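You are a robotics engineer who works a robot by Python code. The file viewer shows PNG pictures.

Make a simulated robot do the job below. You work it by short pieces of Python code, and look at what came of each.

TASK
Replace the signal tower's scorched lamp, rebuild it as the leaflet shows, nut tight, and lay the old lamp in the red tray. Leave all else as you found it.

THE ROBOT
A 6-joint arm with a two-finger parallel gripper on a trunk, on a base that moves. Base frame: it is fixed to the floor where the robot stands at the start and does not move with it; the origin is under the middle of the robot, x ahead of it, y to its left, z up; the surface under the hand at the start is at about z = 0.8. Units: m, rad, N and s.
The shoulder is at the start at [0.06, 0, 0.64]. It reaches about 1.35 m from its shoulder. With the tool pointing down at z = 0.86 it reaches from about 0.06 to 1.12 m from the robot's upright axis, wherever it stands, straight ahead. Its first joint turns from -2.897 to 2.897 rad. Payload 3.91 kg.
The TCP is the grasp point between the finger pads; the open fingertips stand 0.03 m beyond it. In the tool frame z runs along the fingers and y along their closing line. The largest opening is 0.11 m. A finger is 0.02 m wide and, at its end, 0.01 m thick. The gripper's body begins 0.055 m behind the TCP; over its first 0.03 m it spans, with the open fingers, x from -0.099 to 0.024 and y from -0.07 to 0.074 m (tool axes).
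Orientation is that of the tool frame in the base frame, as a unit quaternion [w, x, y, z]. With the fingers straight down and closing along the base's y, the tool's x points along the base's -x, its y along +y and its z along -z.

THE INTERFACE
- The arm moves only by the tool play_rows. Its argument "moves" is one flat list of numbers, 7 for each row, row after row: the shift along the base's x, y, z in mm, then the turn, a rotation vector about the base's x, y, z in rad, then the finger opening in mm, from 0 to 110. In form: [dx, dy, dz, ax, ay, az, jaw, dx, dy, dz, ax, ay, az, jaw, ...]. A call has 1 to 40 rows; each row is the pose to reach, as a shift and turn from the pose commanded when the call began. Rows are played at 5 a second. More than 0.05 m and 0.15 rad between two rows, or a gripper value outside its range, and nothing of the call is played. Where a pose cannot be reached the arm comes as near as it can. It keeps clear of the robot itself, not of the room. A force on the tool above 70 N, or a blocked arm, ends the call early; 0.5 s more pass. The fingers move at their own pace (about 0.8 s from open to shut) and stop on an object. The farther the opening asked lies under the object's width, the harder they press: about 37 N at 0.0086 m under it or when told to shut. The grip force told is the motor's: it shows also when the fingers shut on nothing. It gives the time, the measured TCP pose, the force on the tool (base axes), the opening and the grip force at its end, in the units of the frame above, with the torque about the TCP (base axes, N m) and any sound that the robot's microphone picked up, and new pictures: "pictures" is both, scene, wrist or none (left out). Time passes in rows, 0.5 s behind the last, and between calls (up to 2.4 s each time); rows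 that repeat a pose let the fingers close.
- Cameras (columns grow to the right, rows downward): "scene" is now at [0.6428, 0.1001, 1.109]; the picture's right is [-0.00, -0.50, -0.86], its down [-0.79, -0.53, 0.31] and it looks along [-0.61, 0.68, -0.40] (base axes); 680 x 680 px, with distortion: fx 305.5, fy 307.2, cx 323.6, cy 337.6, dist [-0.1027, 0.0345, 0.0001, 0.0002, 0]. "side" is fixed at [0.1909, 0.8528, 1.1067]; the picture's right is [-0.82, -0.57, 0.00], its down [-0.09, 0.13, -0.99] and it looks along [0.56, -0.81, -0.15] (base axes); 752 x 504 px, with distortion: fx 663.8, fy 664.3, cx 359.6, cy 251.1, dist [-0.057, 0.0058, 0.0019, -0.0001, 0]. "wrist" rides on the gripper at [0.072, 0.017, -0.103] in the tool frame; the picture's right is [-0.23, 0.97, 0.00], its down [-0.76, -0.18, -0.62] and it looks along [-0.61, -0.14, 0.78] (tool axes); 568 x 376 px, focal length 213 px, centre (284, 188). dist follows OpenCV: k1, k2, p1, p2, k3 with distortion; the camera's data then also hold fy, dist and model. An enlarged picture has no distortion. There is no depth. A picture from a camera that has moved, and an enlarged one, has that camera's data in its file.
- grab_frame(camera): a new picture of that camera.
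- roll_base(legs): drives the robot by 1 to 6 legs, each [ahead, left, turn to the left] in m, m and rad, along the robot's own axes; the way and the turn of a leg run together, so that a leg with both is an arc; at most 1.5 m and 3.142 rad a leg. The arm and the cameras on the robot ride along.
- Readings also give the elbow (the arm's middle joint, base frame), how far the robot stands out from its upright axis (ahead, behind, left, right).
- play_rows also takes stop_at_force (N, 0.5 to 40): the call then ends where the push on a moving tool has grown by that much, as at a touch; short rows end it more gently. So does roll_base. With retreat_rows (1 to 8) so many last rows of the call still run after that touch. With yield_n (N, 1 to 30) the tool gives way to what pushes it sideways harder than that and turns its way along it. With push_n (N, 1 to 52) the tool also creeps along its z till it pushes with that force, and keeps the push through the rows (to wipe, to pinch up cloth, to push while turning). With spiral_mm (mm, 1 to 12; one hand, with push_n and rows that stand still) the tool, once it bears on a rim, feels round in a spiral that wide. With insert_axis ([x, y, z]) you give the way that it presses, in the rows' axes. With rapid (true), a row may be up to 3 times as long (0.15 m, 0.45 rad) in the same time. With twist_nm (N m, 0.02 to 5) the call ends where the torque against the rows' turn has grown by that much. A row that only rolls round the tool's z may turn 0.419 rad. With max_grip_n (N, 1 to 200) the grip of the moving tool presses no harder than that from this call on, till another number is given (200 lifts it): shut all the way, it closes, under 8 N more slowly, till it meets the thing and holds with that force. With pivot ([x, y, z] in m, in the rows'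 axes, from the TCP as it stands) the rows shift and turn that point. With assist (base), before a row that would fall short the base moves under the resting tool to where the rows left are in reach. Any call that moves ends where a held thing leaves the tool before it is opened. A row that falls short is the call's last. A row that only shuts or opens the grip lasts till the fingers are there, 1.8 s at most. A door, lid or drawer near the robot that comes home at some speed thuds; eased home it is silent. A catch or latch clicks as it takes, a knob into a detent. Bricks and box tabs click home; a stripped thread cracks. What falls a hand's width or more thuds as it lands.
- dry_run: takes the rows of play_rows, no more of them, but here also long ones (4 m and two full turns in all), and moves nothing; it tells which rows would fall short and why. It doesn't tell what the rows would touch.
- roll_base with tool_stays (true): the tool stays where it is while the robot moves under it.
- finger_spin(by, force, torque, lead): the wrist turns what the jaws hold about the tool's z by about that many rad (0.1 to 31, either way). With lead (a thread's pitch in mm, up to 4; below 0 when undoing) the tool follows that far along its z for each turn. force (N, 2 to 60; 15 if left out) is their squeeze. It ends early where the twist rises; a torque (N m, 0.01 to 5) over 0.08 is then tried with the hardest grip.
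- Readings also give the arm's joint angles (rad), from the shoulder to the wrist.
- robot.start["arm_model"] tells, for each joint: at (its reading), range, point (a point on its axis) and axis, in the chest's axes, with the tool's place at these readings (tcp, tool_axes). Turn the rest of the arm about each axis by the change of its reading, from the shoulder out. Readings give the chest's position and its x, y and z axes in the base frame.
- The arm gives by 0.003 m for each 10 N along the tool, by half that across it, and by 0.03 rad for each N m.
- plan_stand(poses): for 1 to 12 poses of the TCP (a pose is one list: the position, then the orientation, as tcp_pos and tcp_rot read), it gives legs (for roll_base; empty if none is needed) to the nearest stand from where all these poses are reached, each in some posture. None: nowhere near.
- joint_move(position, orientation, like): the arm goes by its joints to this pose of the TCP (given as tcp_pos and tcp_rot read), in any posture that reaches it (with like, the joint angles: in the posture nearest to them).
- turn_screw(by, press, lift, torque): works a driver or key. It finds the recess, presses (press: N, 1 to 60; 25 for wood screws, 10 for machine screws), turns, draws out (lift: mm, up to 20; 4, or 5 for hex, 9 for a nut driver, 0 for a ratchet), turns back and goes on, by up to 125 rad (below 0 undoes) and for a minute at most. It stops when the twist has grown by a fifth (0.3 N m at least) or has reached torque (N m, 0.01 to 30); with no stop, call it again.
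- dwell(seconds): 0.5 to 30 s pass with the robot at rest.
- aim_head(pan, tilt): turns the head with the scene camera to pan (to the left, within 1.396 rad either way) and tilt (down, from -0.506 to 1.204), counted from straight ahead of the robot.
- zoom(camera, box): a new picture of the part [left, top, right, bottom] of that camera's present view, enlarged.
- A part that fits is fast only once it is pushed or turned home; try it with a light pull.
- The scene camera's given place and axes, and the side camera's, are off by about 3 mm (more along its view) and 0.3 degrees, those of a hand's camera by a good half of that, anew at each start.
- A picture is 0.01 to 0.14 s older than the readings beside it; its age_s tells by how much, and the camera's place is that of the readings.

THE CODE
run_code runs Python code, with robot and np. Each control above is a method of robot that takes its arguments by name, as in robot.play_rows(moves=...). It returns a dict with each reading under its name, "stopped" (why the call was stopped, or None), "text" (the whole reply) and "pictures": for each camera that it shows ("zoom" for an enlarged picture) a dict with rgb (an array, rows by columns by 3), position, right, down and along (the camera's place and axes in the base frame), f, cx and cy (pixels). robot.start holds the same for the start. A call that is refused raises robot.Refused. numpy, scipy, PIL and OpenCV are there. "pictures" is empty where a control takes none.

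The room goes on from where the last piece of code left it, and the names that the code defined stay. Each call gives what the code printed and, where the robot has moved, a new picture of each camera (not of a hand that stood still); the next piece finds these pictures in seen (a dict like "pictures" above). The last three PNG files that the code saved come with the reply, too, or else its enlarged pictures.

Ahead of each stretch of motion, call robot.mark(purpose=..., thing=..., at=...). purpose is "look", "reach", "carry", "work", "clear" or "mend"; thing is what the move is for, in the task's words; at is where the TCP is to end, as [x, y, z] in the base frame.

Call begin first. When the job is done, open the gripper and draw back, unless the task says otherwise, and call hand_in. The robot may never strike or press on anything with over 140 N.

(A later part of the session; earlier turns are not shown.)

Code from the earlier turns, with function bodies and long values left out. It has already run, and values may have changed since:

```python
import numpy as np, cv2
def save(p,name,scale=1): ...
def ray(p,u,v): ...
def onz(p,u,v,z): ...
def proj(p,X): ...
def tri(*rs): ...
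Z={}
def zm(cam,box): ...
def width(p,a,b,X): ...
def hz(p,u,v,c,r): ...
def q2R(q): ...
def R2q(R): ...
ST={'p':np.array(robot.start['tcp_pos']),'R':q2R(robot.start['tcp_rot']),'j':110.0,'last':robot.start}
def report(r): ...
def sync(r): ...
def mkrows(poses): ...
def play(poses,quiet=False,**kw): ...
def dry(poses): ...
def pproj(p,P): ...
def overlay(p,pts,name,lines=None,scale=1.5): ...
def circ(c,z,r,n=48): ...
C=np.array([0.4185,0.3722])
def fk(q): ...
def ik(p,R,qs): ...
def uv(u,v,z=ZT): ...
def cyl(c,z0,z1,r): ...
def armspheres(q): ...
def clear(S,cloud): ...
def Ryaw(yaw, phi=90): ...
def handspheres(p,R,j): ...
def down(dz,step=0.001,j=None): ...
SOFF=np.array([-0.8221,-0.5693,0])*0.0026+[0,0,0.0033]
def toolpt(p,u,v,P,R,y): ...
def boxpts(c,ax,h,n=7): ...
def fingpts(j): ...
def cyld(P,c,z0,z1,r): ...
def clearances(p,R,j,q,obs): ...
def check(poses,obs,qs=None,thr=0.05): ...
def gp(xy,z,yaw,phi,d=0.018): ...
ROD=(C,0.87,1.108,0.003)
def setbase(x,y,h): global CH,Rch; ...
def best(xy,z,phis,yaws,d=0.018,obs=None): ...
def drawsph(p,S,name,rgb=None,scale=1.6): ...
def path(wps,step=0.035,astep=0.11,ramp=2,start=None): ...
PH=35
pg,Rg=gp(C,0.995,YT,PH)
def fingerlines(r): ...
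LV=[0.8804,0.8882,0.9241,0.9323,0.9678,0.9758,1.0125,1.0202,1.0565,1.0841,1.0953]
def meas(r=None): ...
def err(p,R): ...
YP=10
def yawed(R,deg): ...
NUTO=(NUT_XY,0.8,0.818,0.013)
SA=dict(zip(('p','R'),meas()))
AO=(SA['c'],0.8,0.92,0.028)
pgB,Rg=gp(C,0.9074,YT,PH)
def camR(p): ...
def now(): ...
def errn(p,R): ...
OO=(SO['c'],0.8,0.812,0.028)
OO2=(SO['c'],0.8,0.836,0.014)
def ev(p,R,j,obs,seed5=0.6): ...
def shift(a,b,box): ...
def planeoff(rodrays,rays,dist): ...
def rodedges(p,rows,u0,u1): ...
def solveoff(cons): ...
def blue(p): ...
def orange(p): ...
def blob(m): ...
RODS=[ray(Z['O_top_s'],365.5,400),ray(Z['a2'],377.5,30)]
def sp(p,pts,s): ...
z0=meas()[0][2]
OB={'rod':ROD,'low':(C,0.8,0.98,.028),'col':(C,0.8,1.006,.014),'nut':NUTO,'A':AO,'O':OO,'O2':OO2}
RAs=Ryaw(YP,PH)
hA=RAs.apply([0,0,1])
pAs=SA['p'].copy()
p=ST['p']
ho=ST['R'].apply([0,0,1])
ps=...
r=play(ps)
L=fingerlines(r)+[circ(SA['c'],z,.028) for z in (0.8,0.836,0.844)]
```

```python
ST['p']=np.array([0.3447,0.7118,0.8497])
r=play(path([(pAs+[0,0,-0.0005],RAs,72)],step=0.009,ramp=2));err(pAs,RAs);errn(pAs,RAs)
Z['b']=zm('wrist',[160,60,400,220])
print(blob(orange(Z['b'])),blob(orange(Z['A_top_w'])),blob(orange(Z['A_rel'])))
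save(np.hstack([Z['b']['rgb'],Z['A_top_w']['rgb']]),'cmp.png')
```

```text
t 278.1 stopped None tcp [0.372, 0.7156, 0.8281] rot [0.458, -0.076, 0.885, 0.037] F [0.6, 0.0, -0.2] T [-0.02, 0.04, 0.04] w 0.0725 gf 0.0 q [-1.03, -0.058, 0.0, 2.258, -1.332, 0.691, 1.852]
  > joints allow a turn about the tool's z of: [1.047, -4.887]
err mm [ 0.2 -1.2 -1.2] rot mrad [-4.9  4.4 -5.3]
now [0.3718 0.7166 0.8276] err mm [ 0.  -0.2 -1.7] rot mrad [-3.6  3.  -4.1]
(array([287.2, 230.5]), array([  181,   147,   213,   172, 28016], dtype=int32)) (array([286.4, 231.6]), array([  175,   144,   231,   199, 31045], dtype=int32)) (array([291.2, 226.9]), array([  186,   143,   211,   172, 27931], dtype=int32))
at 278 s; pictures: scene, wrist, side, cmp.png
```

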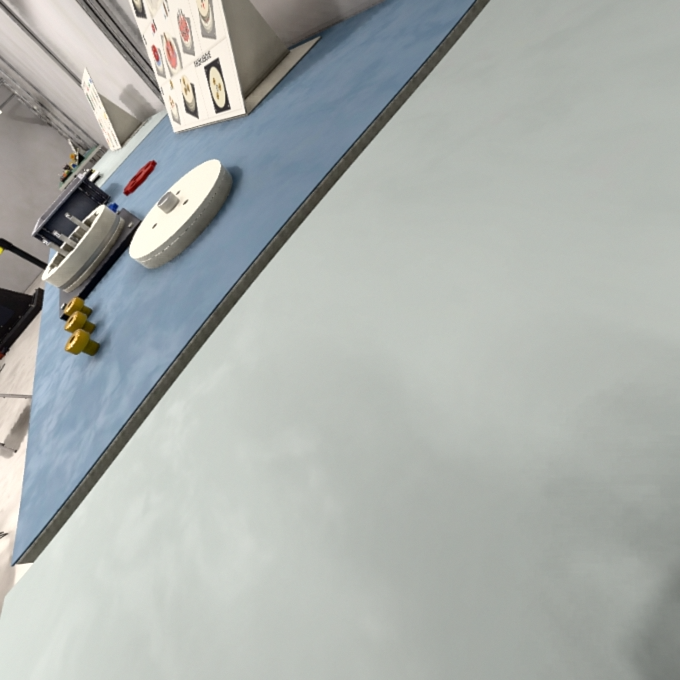

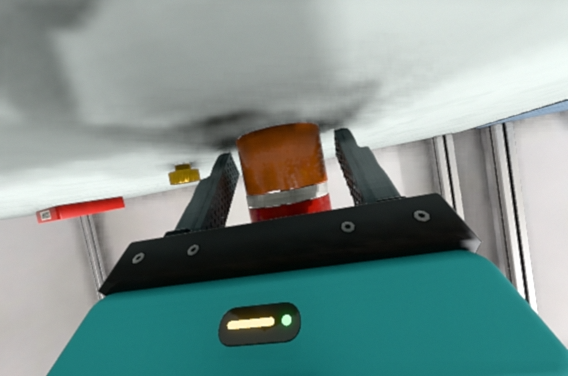

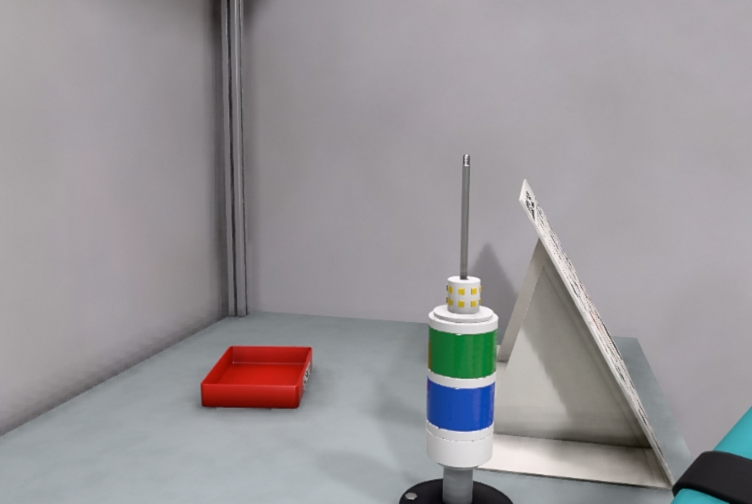

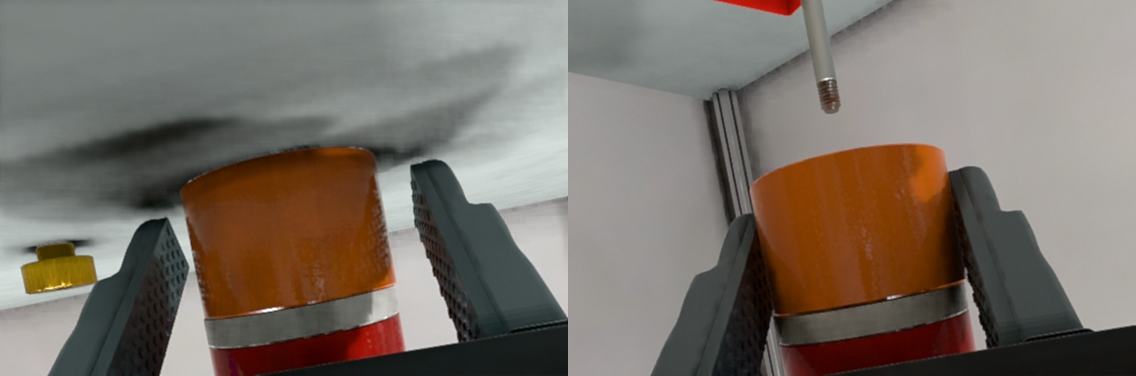

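```python
robot.mark(purpose='carry',thing='orange lens with the parts above it',at=pg.tolist())
p=ST['p'].copy()
r=play([(p,ST['R'],0)],max_grip_n=32);errn(pAs,RAs)
Z['A_g']=zm('wrist',[160,60,400,220])
ps=path([(p+[0,0,0.07],None,0),([0.373,0.66,1.02],Ryaw(7,PH),0),([0.38,0.53,1.135],Ryaw(-2,PH),0),([0.392,0.432,1.153],Ryaw(-8,PH),0)],step=0.0165,ramp=5);print(len(ps))
check(ps[::2]+ps[-1:],{k:v for k,v in OB.items() if k!='A'})
r=play(ps);err(ST['p'],ST['R']);pn,Rn=errn(ST['p'],ST['R'])
Z['a']=zm('side',[340,0,570,220]);Z['b']=zm('wrist',[160,60,400,220])
print(blob(orange(Z['A_g'])),blob(orange(Z['b'])))
```

```text
t 279.2 stopped None tcp [0.3716, 0.7159, 0.8286] rot [0.458, -0.076, 0.885, 0.038] F [-1.2, 0.8, 0.9] T [0.06, -0.05, 0.04] w 0.0546 gf 29.7 q [-1.03, -0.058, 0.0, 2.258, -1.332, 0.691, 1.852]
  > mean force: [-0.26, 0.12, 0.32]
  > joints allow a turn about the tool's z of: [1.047, -4.887]
now [0.3714 0.717  0.828 ] err mm [-0.4  0.2 -1.3] rot mrad [-2.3  2.5 -3.2]
35
rows 19 ikerr 0.0000 {'hand-table': (0.014, 0), 'fing-table': (0.006, 0), 'fing-rod': (0.049, 17)} qend [-0.59 -0.46  0.    1.97 -0.73  0.96  0.95] min|q5| 0.69 max dq 0.09
t 287.5 stopped None tcp [0.3923, 0.4325, 1.1531] rot [0.459, 0.06, 0.886, -0.035] F [0.0, -0.3, -1.6] T [0.01, 0.02, 0.03] w 0.0545 gf 29.2 q [-0.595, -0.457, 0.0, 1.967, -0.731, 0.965, 0.948]
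  > joints allow a turn about the tool's z of: [1.92, -3.84]
err mm [0.3 0.5 0.1] rot mrad [-6.4  4.4  0.8]
now [0.3932 0.4324 1.1535] err mm [1.2 0.4 0.5] rot mrad [-4.6  3.   0.2]
(array([286.5, 232.2]), array([  175,   145,   230,   204, 30092], dtype=int32)) (array([287., 233.]), array([  179,   146,   226,   183, 30785], dtype=int32))
at 288 s; pictures: scene, wrist, side, 294_zoom.png, 297_zoom.png, 298_zoom.png
```

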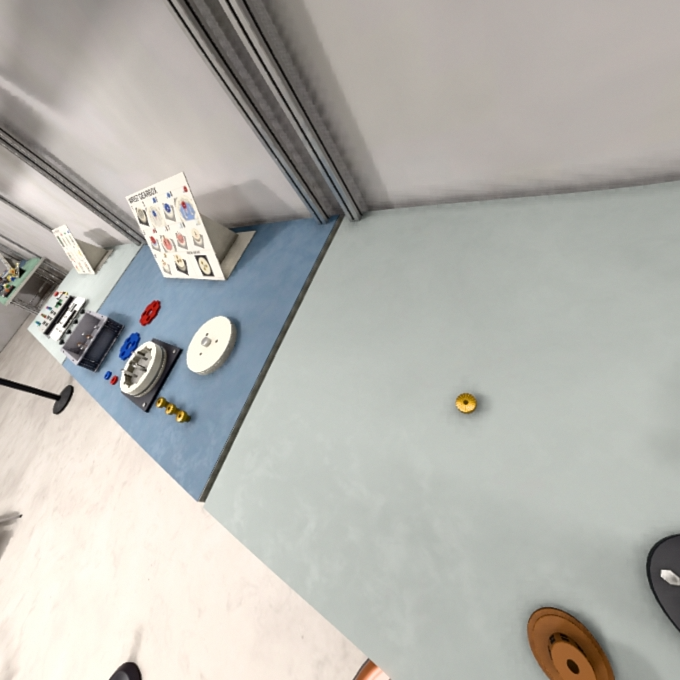

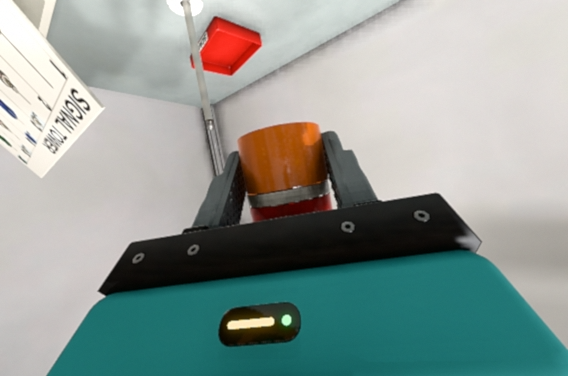

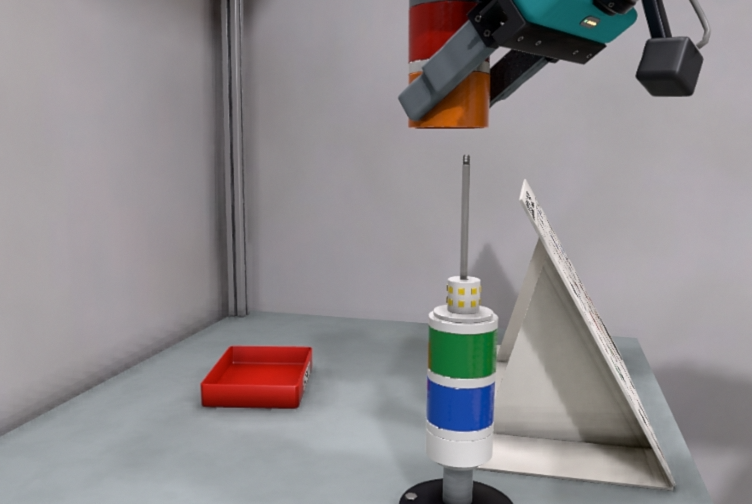

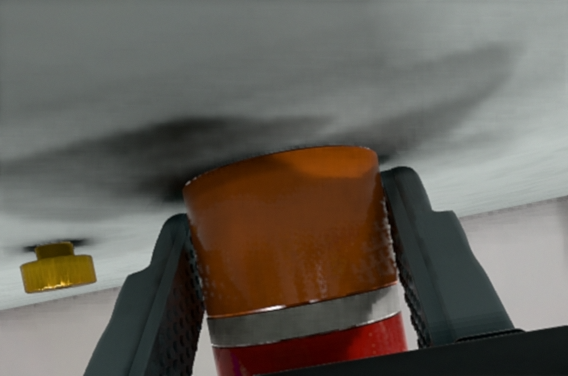

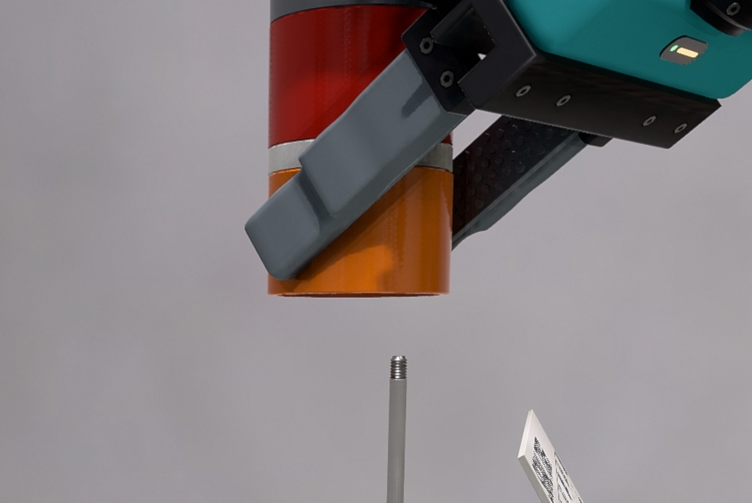

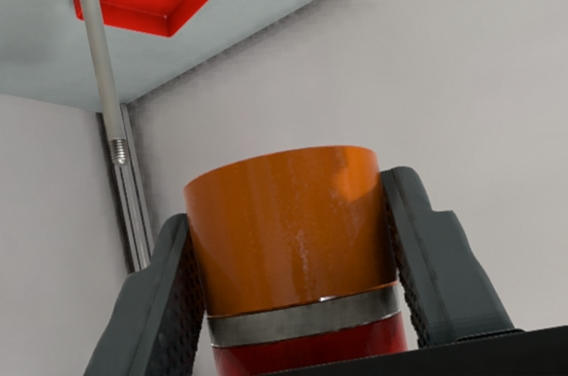

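```python
ST['p']=ST['p']+[0.0007,0.0004,0.0003]
xy=np.array([0.4048,0.3748])
ps=path([(np.r_[xy+[-0.001,0.004],1.146],Rg,0),(np.r_[xy,1.105],Rg,0)],step=0.012,ramp=3)
r=play(ps);err(ST['p'],ST['R']);errn(ST['p'],ST['R'])
Z['a']=zm('side',[385,105,545,212]);Z['b']=zm('wrist',[200,85,380,225]);Z['a3']=zm('side',[385,20,545,127])
Z['r']=zm('wrist',[205,0,325,125]);print(rodedges(Z['r'],[100,130,190,300,340],170,335))
save(Z['a'],'a.png',1.5);save(Z['b'],'b.png',2.2);save(Z['a3'],'a3.png',1.5)
```

```text
t 290.3 stopped None tcp [0.4037, 0.3738, 1.1054] rot [0.46, 0.077, 0.884, -0.041] F [-0.5, 0.1, -1.3] T [0.03, -0.02, 0.02] w 0.0545 gf 29.2 q [-0.431, -0.494, 0.0, 2.075, -0.689, 0.822, 0.885]
  > joints allow a turn about the tool's z of: [2.094, -3.84]
err mm [-1.1 -1.   0.4] rot mrad [-1.6  0.5 -0.1]
now [0.4039 0.374  1.1058] err mm [-0.9 -0.8  0.8] rot mrad [-1.7 -0.7  2.5]
[(100, [(206, 34), (210, 67), (286, 34), (316, 58)]), (130, [(183, 24), (188, 39), (194, 20), (198, 53), (264, 43), (293, 41)]), (190, [(275, 34), (304, 45), (331, 34)]), (300, [(246, 12), (257, 5), (263, 5), (297, 19), (307, 6), (323, 16)]), (340, [(177, 38), (180, 33), (186, 21), (199, 11), (304, 20), (330, 22)])]
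at 290 s; pictures: scene, wrist, side, a.png, b.png, a3.png
```

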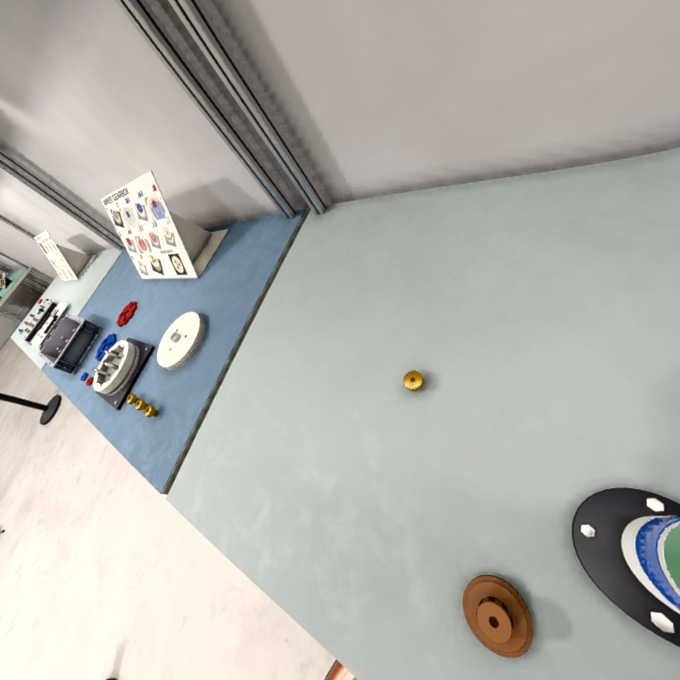

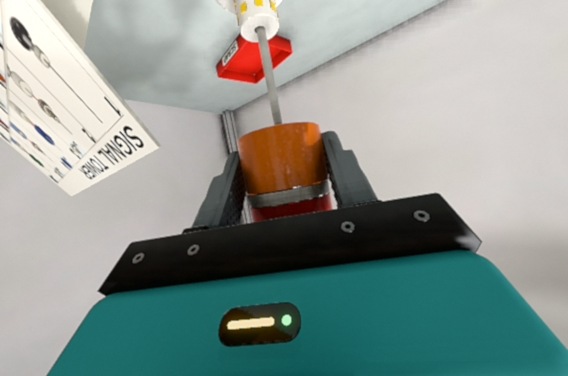

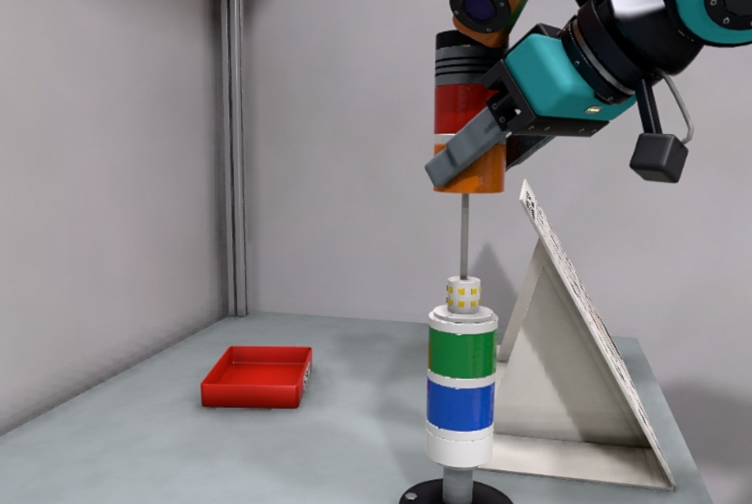

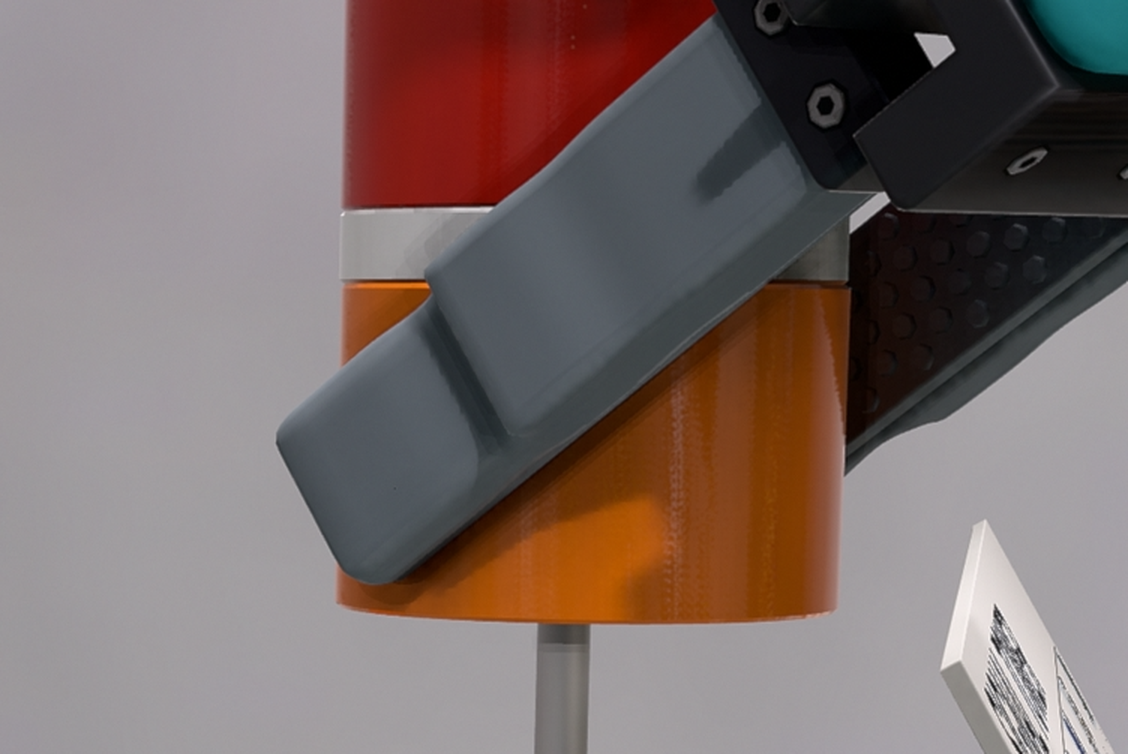

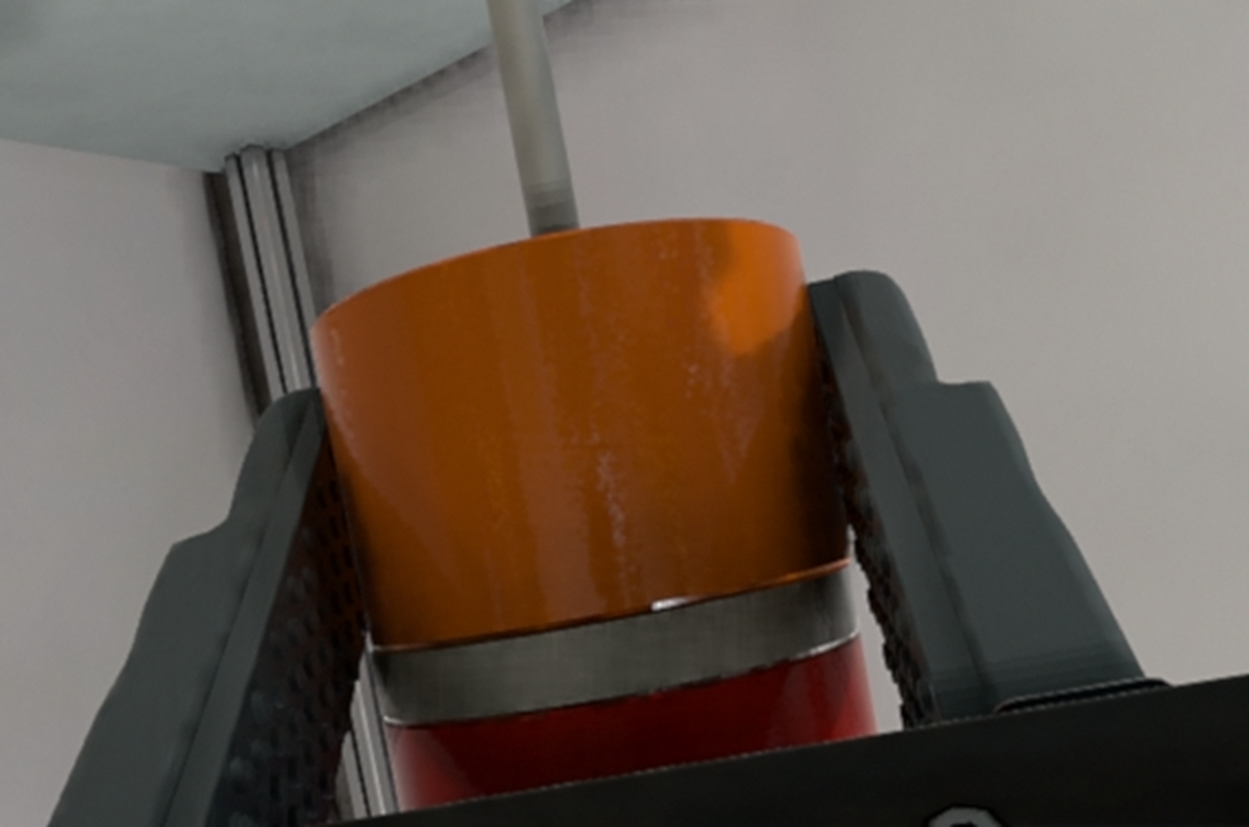

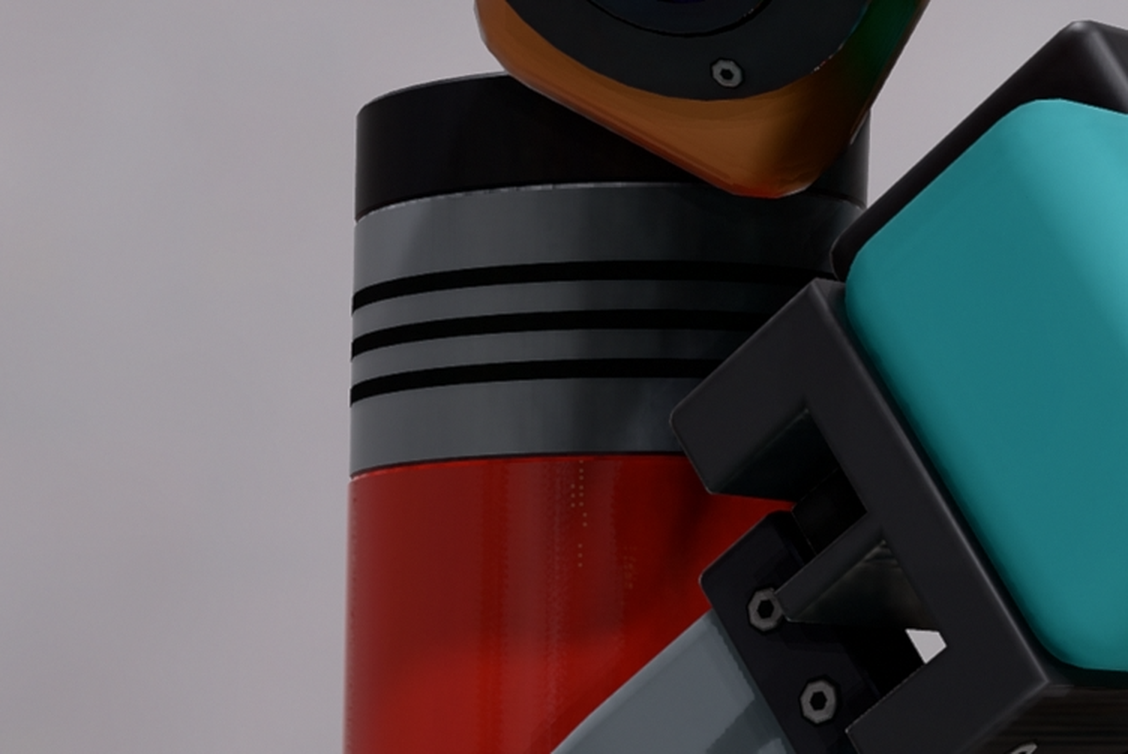

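```python
RW=[ray(Z['r'],278.5,130),ray(Z['r'],317,340)]
cs1=planeoff(RODS,sp(Z['a'],[(337,595),(838,595)],1.5),0.531);cs2=planeoff(RODS,sp(Z['a'],[(340,250),(849,250)],1.5),0.531);cs3=planeoff(RODS,sp(Z['a3'],[(356,170),(869,170)],1.5),0.537)
cw1=planeoff(RW,sp(Z['b'],[(310,335),(799,245)],2.2),0.14);cw2=planeoff(RW,sp(Z['b'],[(379,700),(855,610)],2.2),0.14)
print(cs1[1],cs2[1],cs3[1],cw1,cw2[1])
print('lens',solveoff([cw1,cs1])*1000,'lamp4',solveoff([cw2,cs2])*1000,'cap~',solveoff([cw2,cs3])*1000)
```

```text
-0.0023288324188608057 -0.002100246264437426 -0.002544240064437495 (array([-0.28364452, -0.95892561, -0.00273244]), 0.0011667734610964619) 0.0016675411155895816
lens [-2.32980155 -0.52760925] lamp4 [-1.74246927 -1.22355608] cap~ [-2.31631079 -1.05381715]
at 290 s; pictures: none, as the robot has not moved
```

```python
r=play(path([(ST['p']+[0.002,0.001,-0.003],None,0)],step=0.0015,ramp=0));errn(ST['p'],ST['R'])
Z['a']=zm('side',[385,105,545,212]);Z['r']=zm('wrist',[205,0,325,125])
e=rodedges(Z['r'],[130,190,340],240,340);print(e)
print(rodedges(Z['a'],[185,190],180,260),rodedges(Z['a'],[400],180,600))
save(Z['a'],'a.png',1.5)
```

```text
t 291.3 stopped None tcp [0.4055, 0.3749, 1.1025] rot [0.459, 0.076, 0.884, -0.041] F [0.6, 0.8, -1.3] T [0.01, -0.01, 0.05] w 0.0545 gf 29.1 q [-0.429, -0.489, 0.0, 2.079, -0.691, 0.815, 0.89]
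  > joints allow a turn about the tool's z of: [2.094, -3.84]
now [0.4059 0.374  1.1029] err mm [-0.9 -1.8  0.9] rot mrad [-3.3  0.3  1.6]
[(130, [(257, 15), (286, 30)]), (190, [(267, 35), (296, 50), (333, 34)]), (340, [(296, 18), (308, 5), (323, 20)])]
[(185, [(208, 5), (211, 7), (253, 3)]), (190, [(208, 5), (211, 6), (251, 3), (256, 3)])] [(400, [(209, 38), (254, 12), (533, 9), (540, 19)])]
at 291 s; pictures: scene, wrist, side, a.png
```

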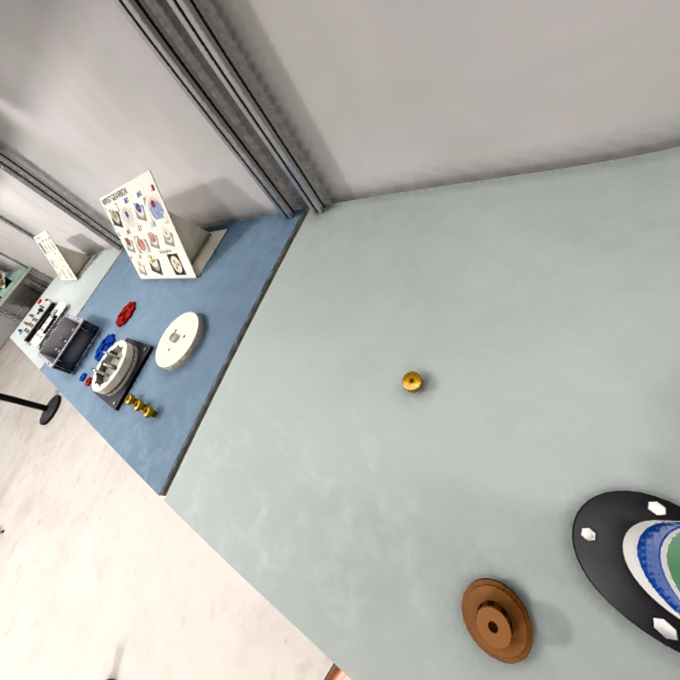

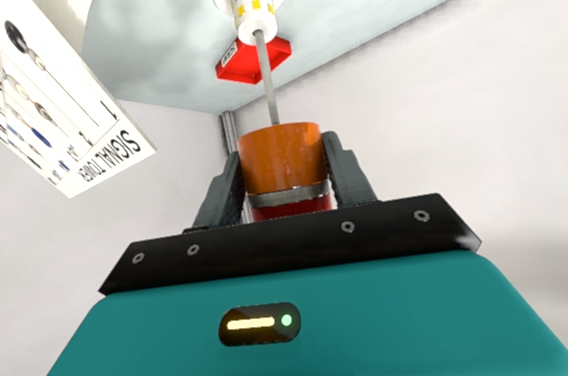

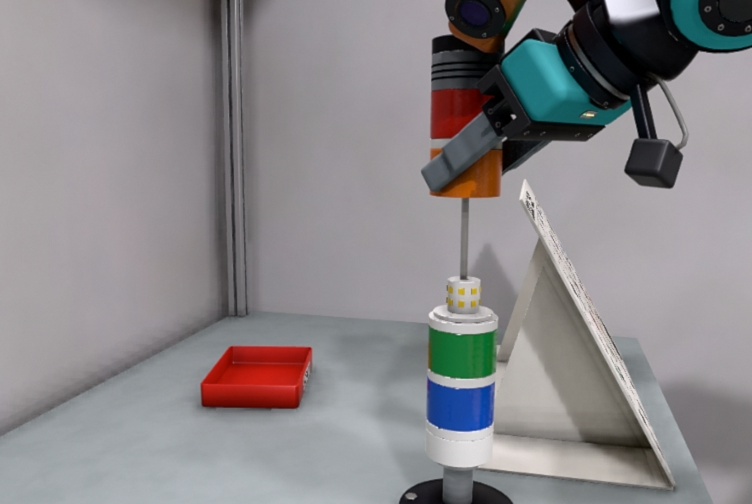

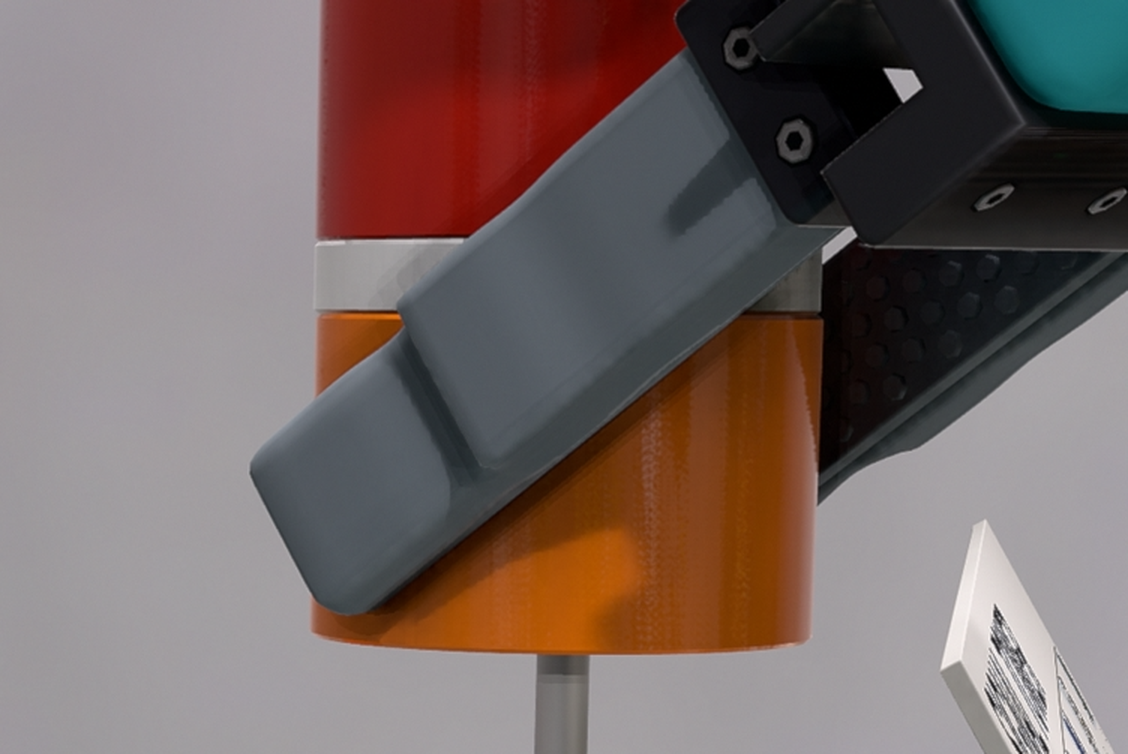

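```python
p=ST['p']+[-0.0005,0,0]
r=play([(p+[0,0,-0.002*(i+1)],ST['R'],0) for i in range(6)],stop_at_force=4);errn(ST['p'],ST['R'])
Z['a']=zm('side',[385,105,545,212]);Z['a3']=zm('side',[385,30,545,137]);Z['b']=zm('wrist',[200,85,380,225])
```

```text
t 293.1 stopped None tcp [0.4056, 0.375, 1.0894] rot [0.459, 0.077, 0.884, -0.041] F [0.5, -0.9, -0.1] T [-0.01, 0.04, 0.02] w 0.0545 gf 28.9 q [-0.429, -0.49, 0.0, 2.101, -0.705, 0.799, 0.911]
  > joints allow a turn about the tool's z of: [2.094, -3.84]
now [0.4053 0.3732 1.0897] err mm [-1.  -2.6 -0.3] rot mrad [-2.7  0.3  0.5]
at 293 s; pictures: scene, wrist, side, 314_zoom.png, 315_zoom.png, 316_zoom.png
```

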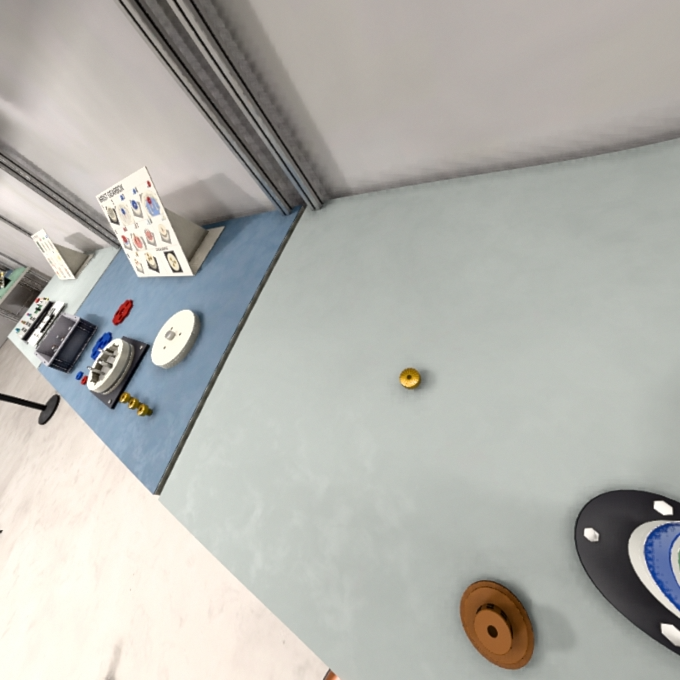

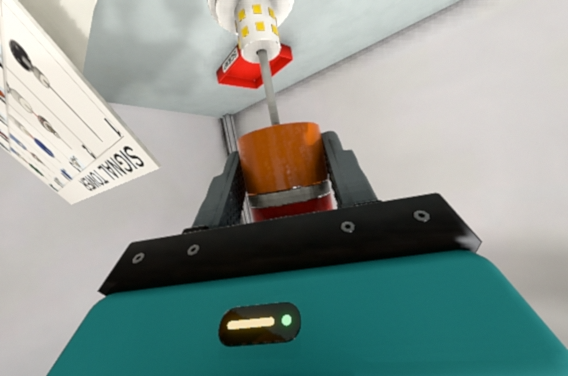

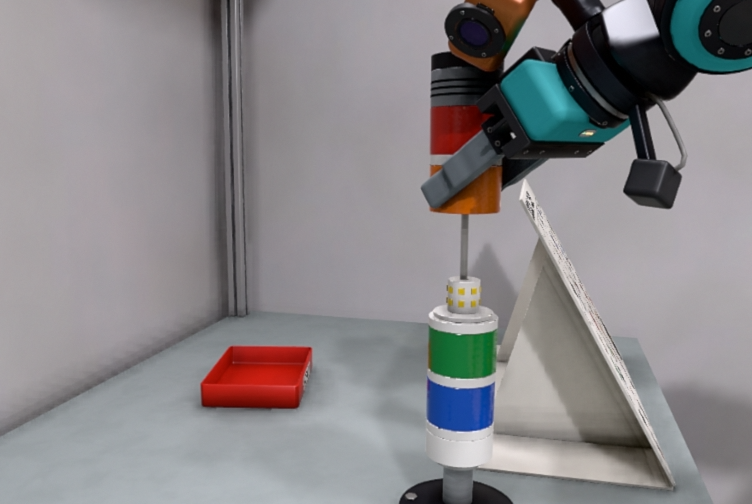

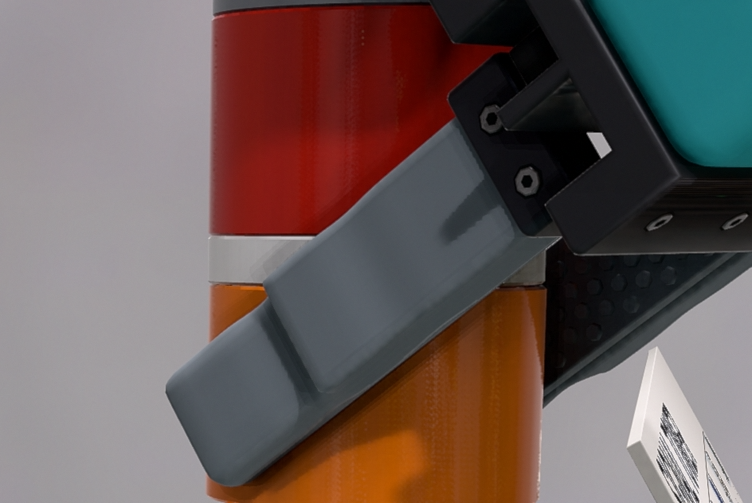

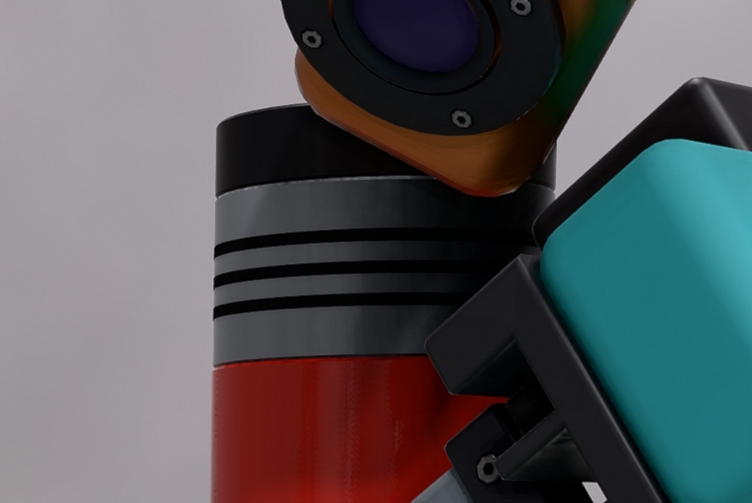

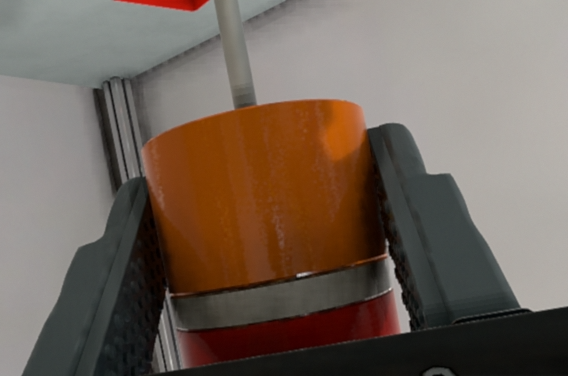

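```python
p=ST['p'].copy()
dz=[0.004,0.011,0.019,0.026,0.031,0.034,0.036,0.038,0.040,0.042]
r=play([(p+[0,0,-d],ST['R'],0) for d in dz]);errn(ST['p'],ST['R'])
Z['a']=zm('side',[385,100,585,280]);Z['a3']=zm('side',[385,90,545,197])
```

```text
t 295.6 stopped None tcp [0.405, 0.3748, 1.0485] rot [0.459, 0.076, 0.884, -0.041] F [-0.5, 0.2, -0.9] T [-0.01, -0.03, -0.02] w 0.0545 gf 28.5 q [-0.431, -0.49, 0.0, 2.178, -0.759, 0.744, 0.984]
  > joints allow a turn about the tool's z of: [1.92, -4.014]
now [0.405  0.374  1.0482] err mm [-1.3 -1.8  0.2] rot mrad [-1.6 -1.1  1.1]
at 296 s; pictures: scene, wrist, side, 320_zoom.png, 321_zoom.png
```

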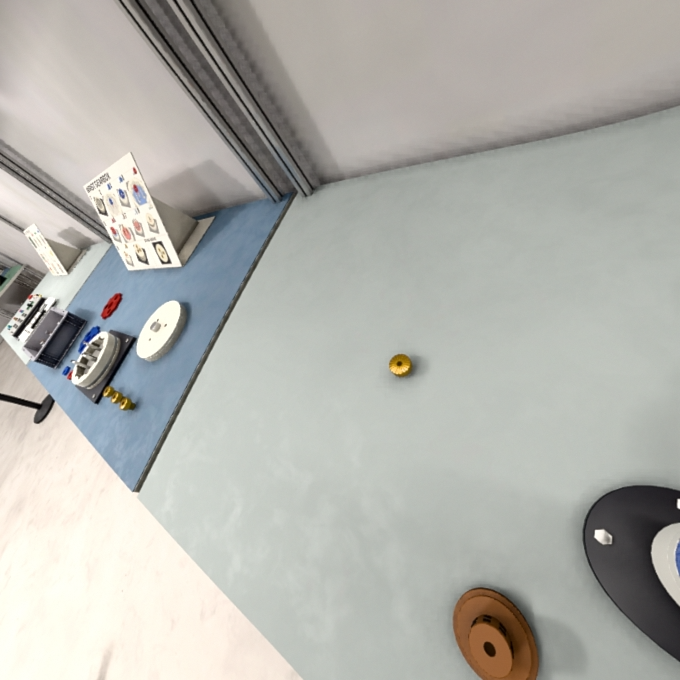

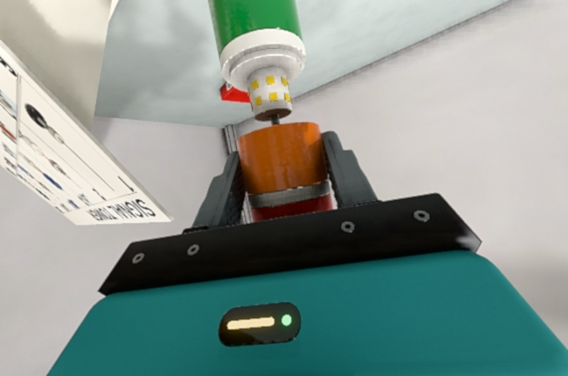

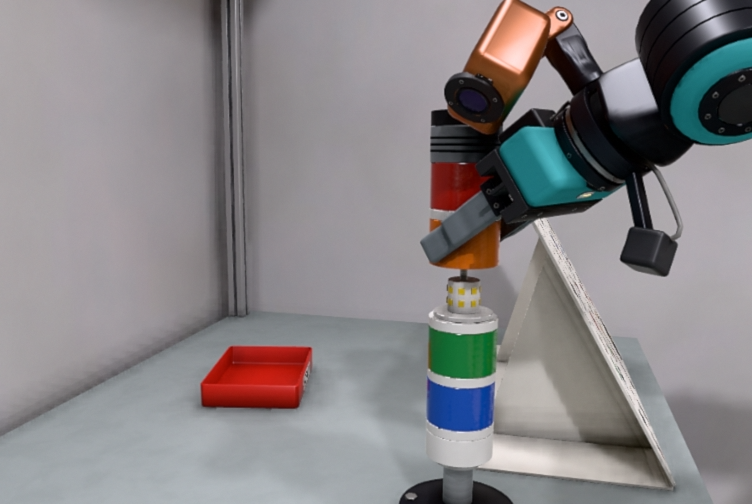

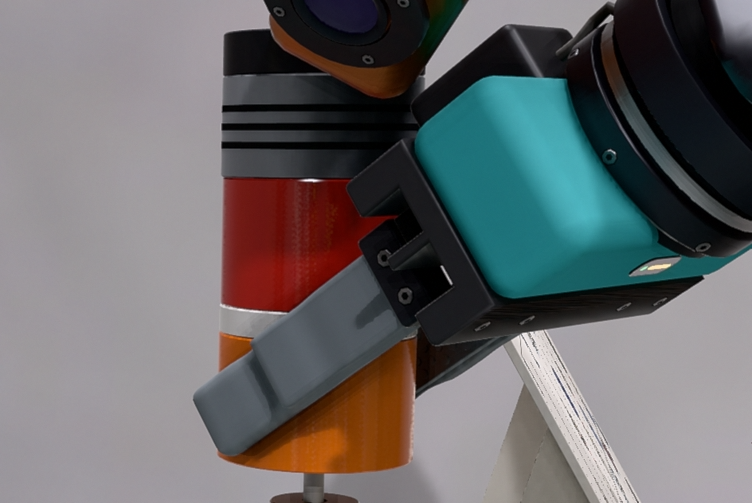

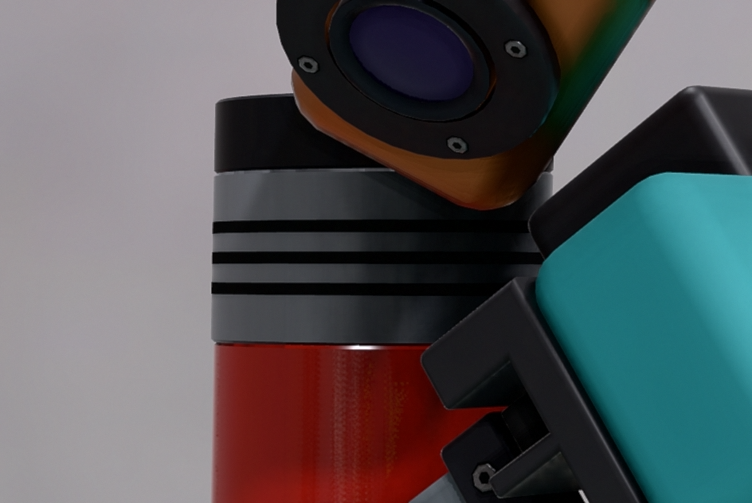

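```python
p=ST['p'].copy()
dz=[0.004,0.010,0.015,0.019,0.021,0.023,0.025,0.027,0.029]
r=play([(p+[0,0,-d],ST['R'],0) for d in dz],quiet=True)
Z['a3']=zm('side',[385,125,545,232])
# the cap's top edge must have gone down with the hand
g=Z['a3']['rgb'][:,228:240].mean((1,2));vtop=int(np.argmax(g<70));zc=hz(Z['a3'],234,vtop,C-SOFF[:2],0.028)[2]+0.0033
print('cap top',zc,'expected',meas()[0][2]-0.0285+0.1195)
if abs(zc-(meas()[0][2]-0.0285+0.1195))<0.003:
    r=play(down(0.0065,step=0.0022));errn(ST['p'],ST['R'])
    Z['a']=zm('side',[398,280,528,367]);Z['b']=zm('wrist',[205,65,355,165])
    save(Z['a3'],'a3.png');save(Z['a'],'a.png',1.5);save(Z['b'],'b.png',2)
```

```text
cap top 1.1108108321564043 expected 1.1098999999999999
t 298.6 stopped None tcp [0.4049, 0.3763, 1.0113] rot [0.459, 0.077, 0.884, -0.042] F [0.0, -0.3, -1.0] T [0.01, 0.04, 0.02] w 0.0545 gf 29.0 q [-0.431, -0.487, 0.0, 2.241, -0.813, 0.696, 1.056]
  > joints allow a turn about the tool's z of: [1.92, -4.014]
now [0.4044 0.3744 1.0128] err mm [-1.9 -1.4  0.3] rot mrad [-4.1 -0.5 -0.1]
at 299 s; pictures: scene, wrist, side, a3.png, a.png, b.png
```

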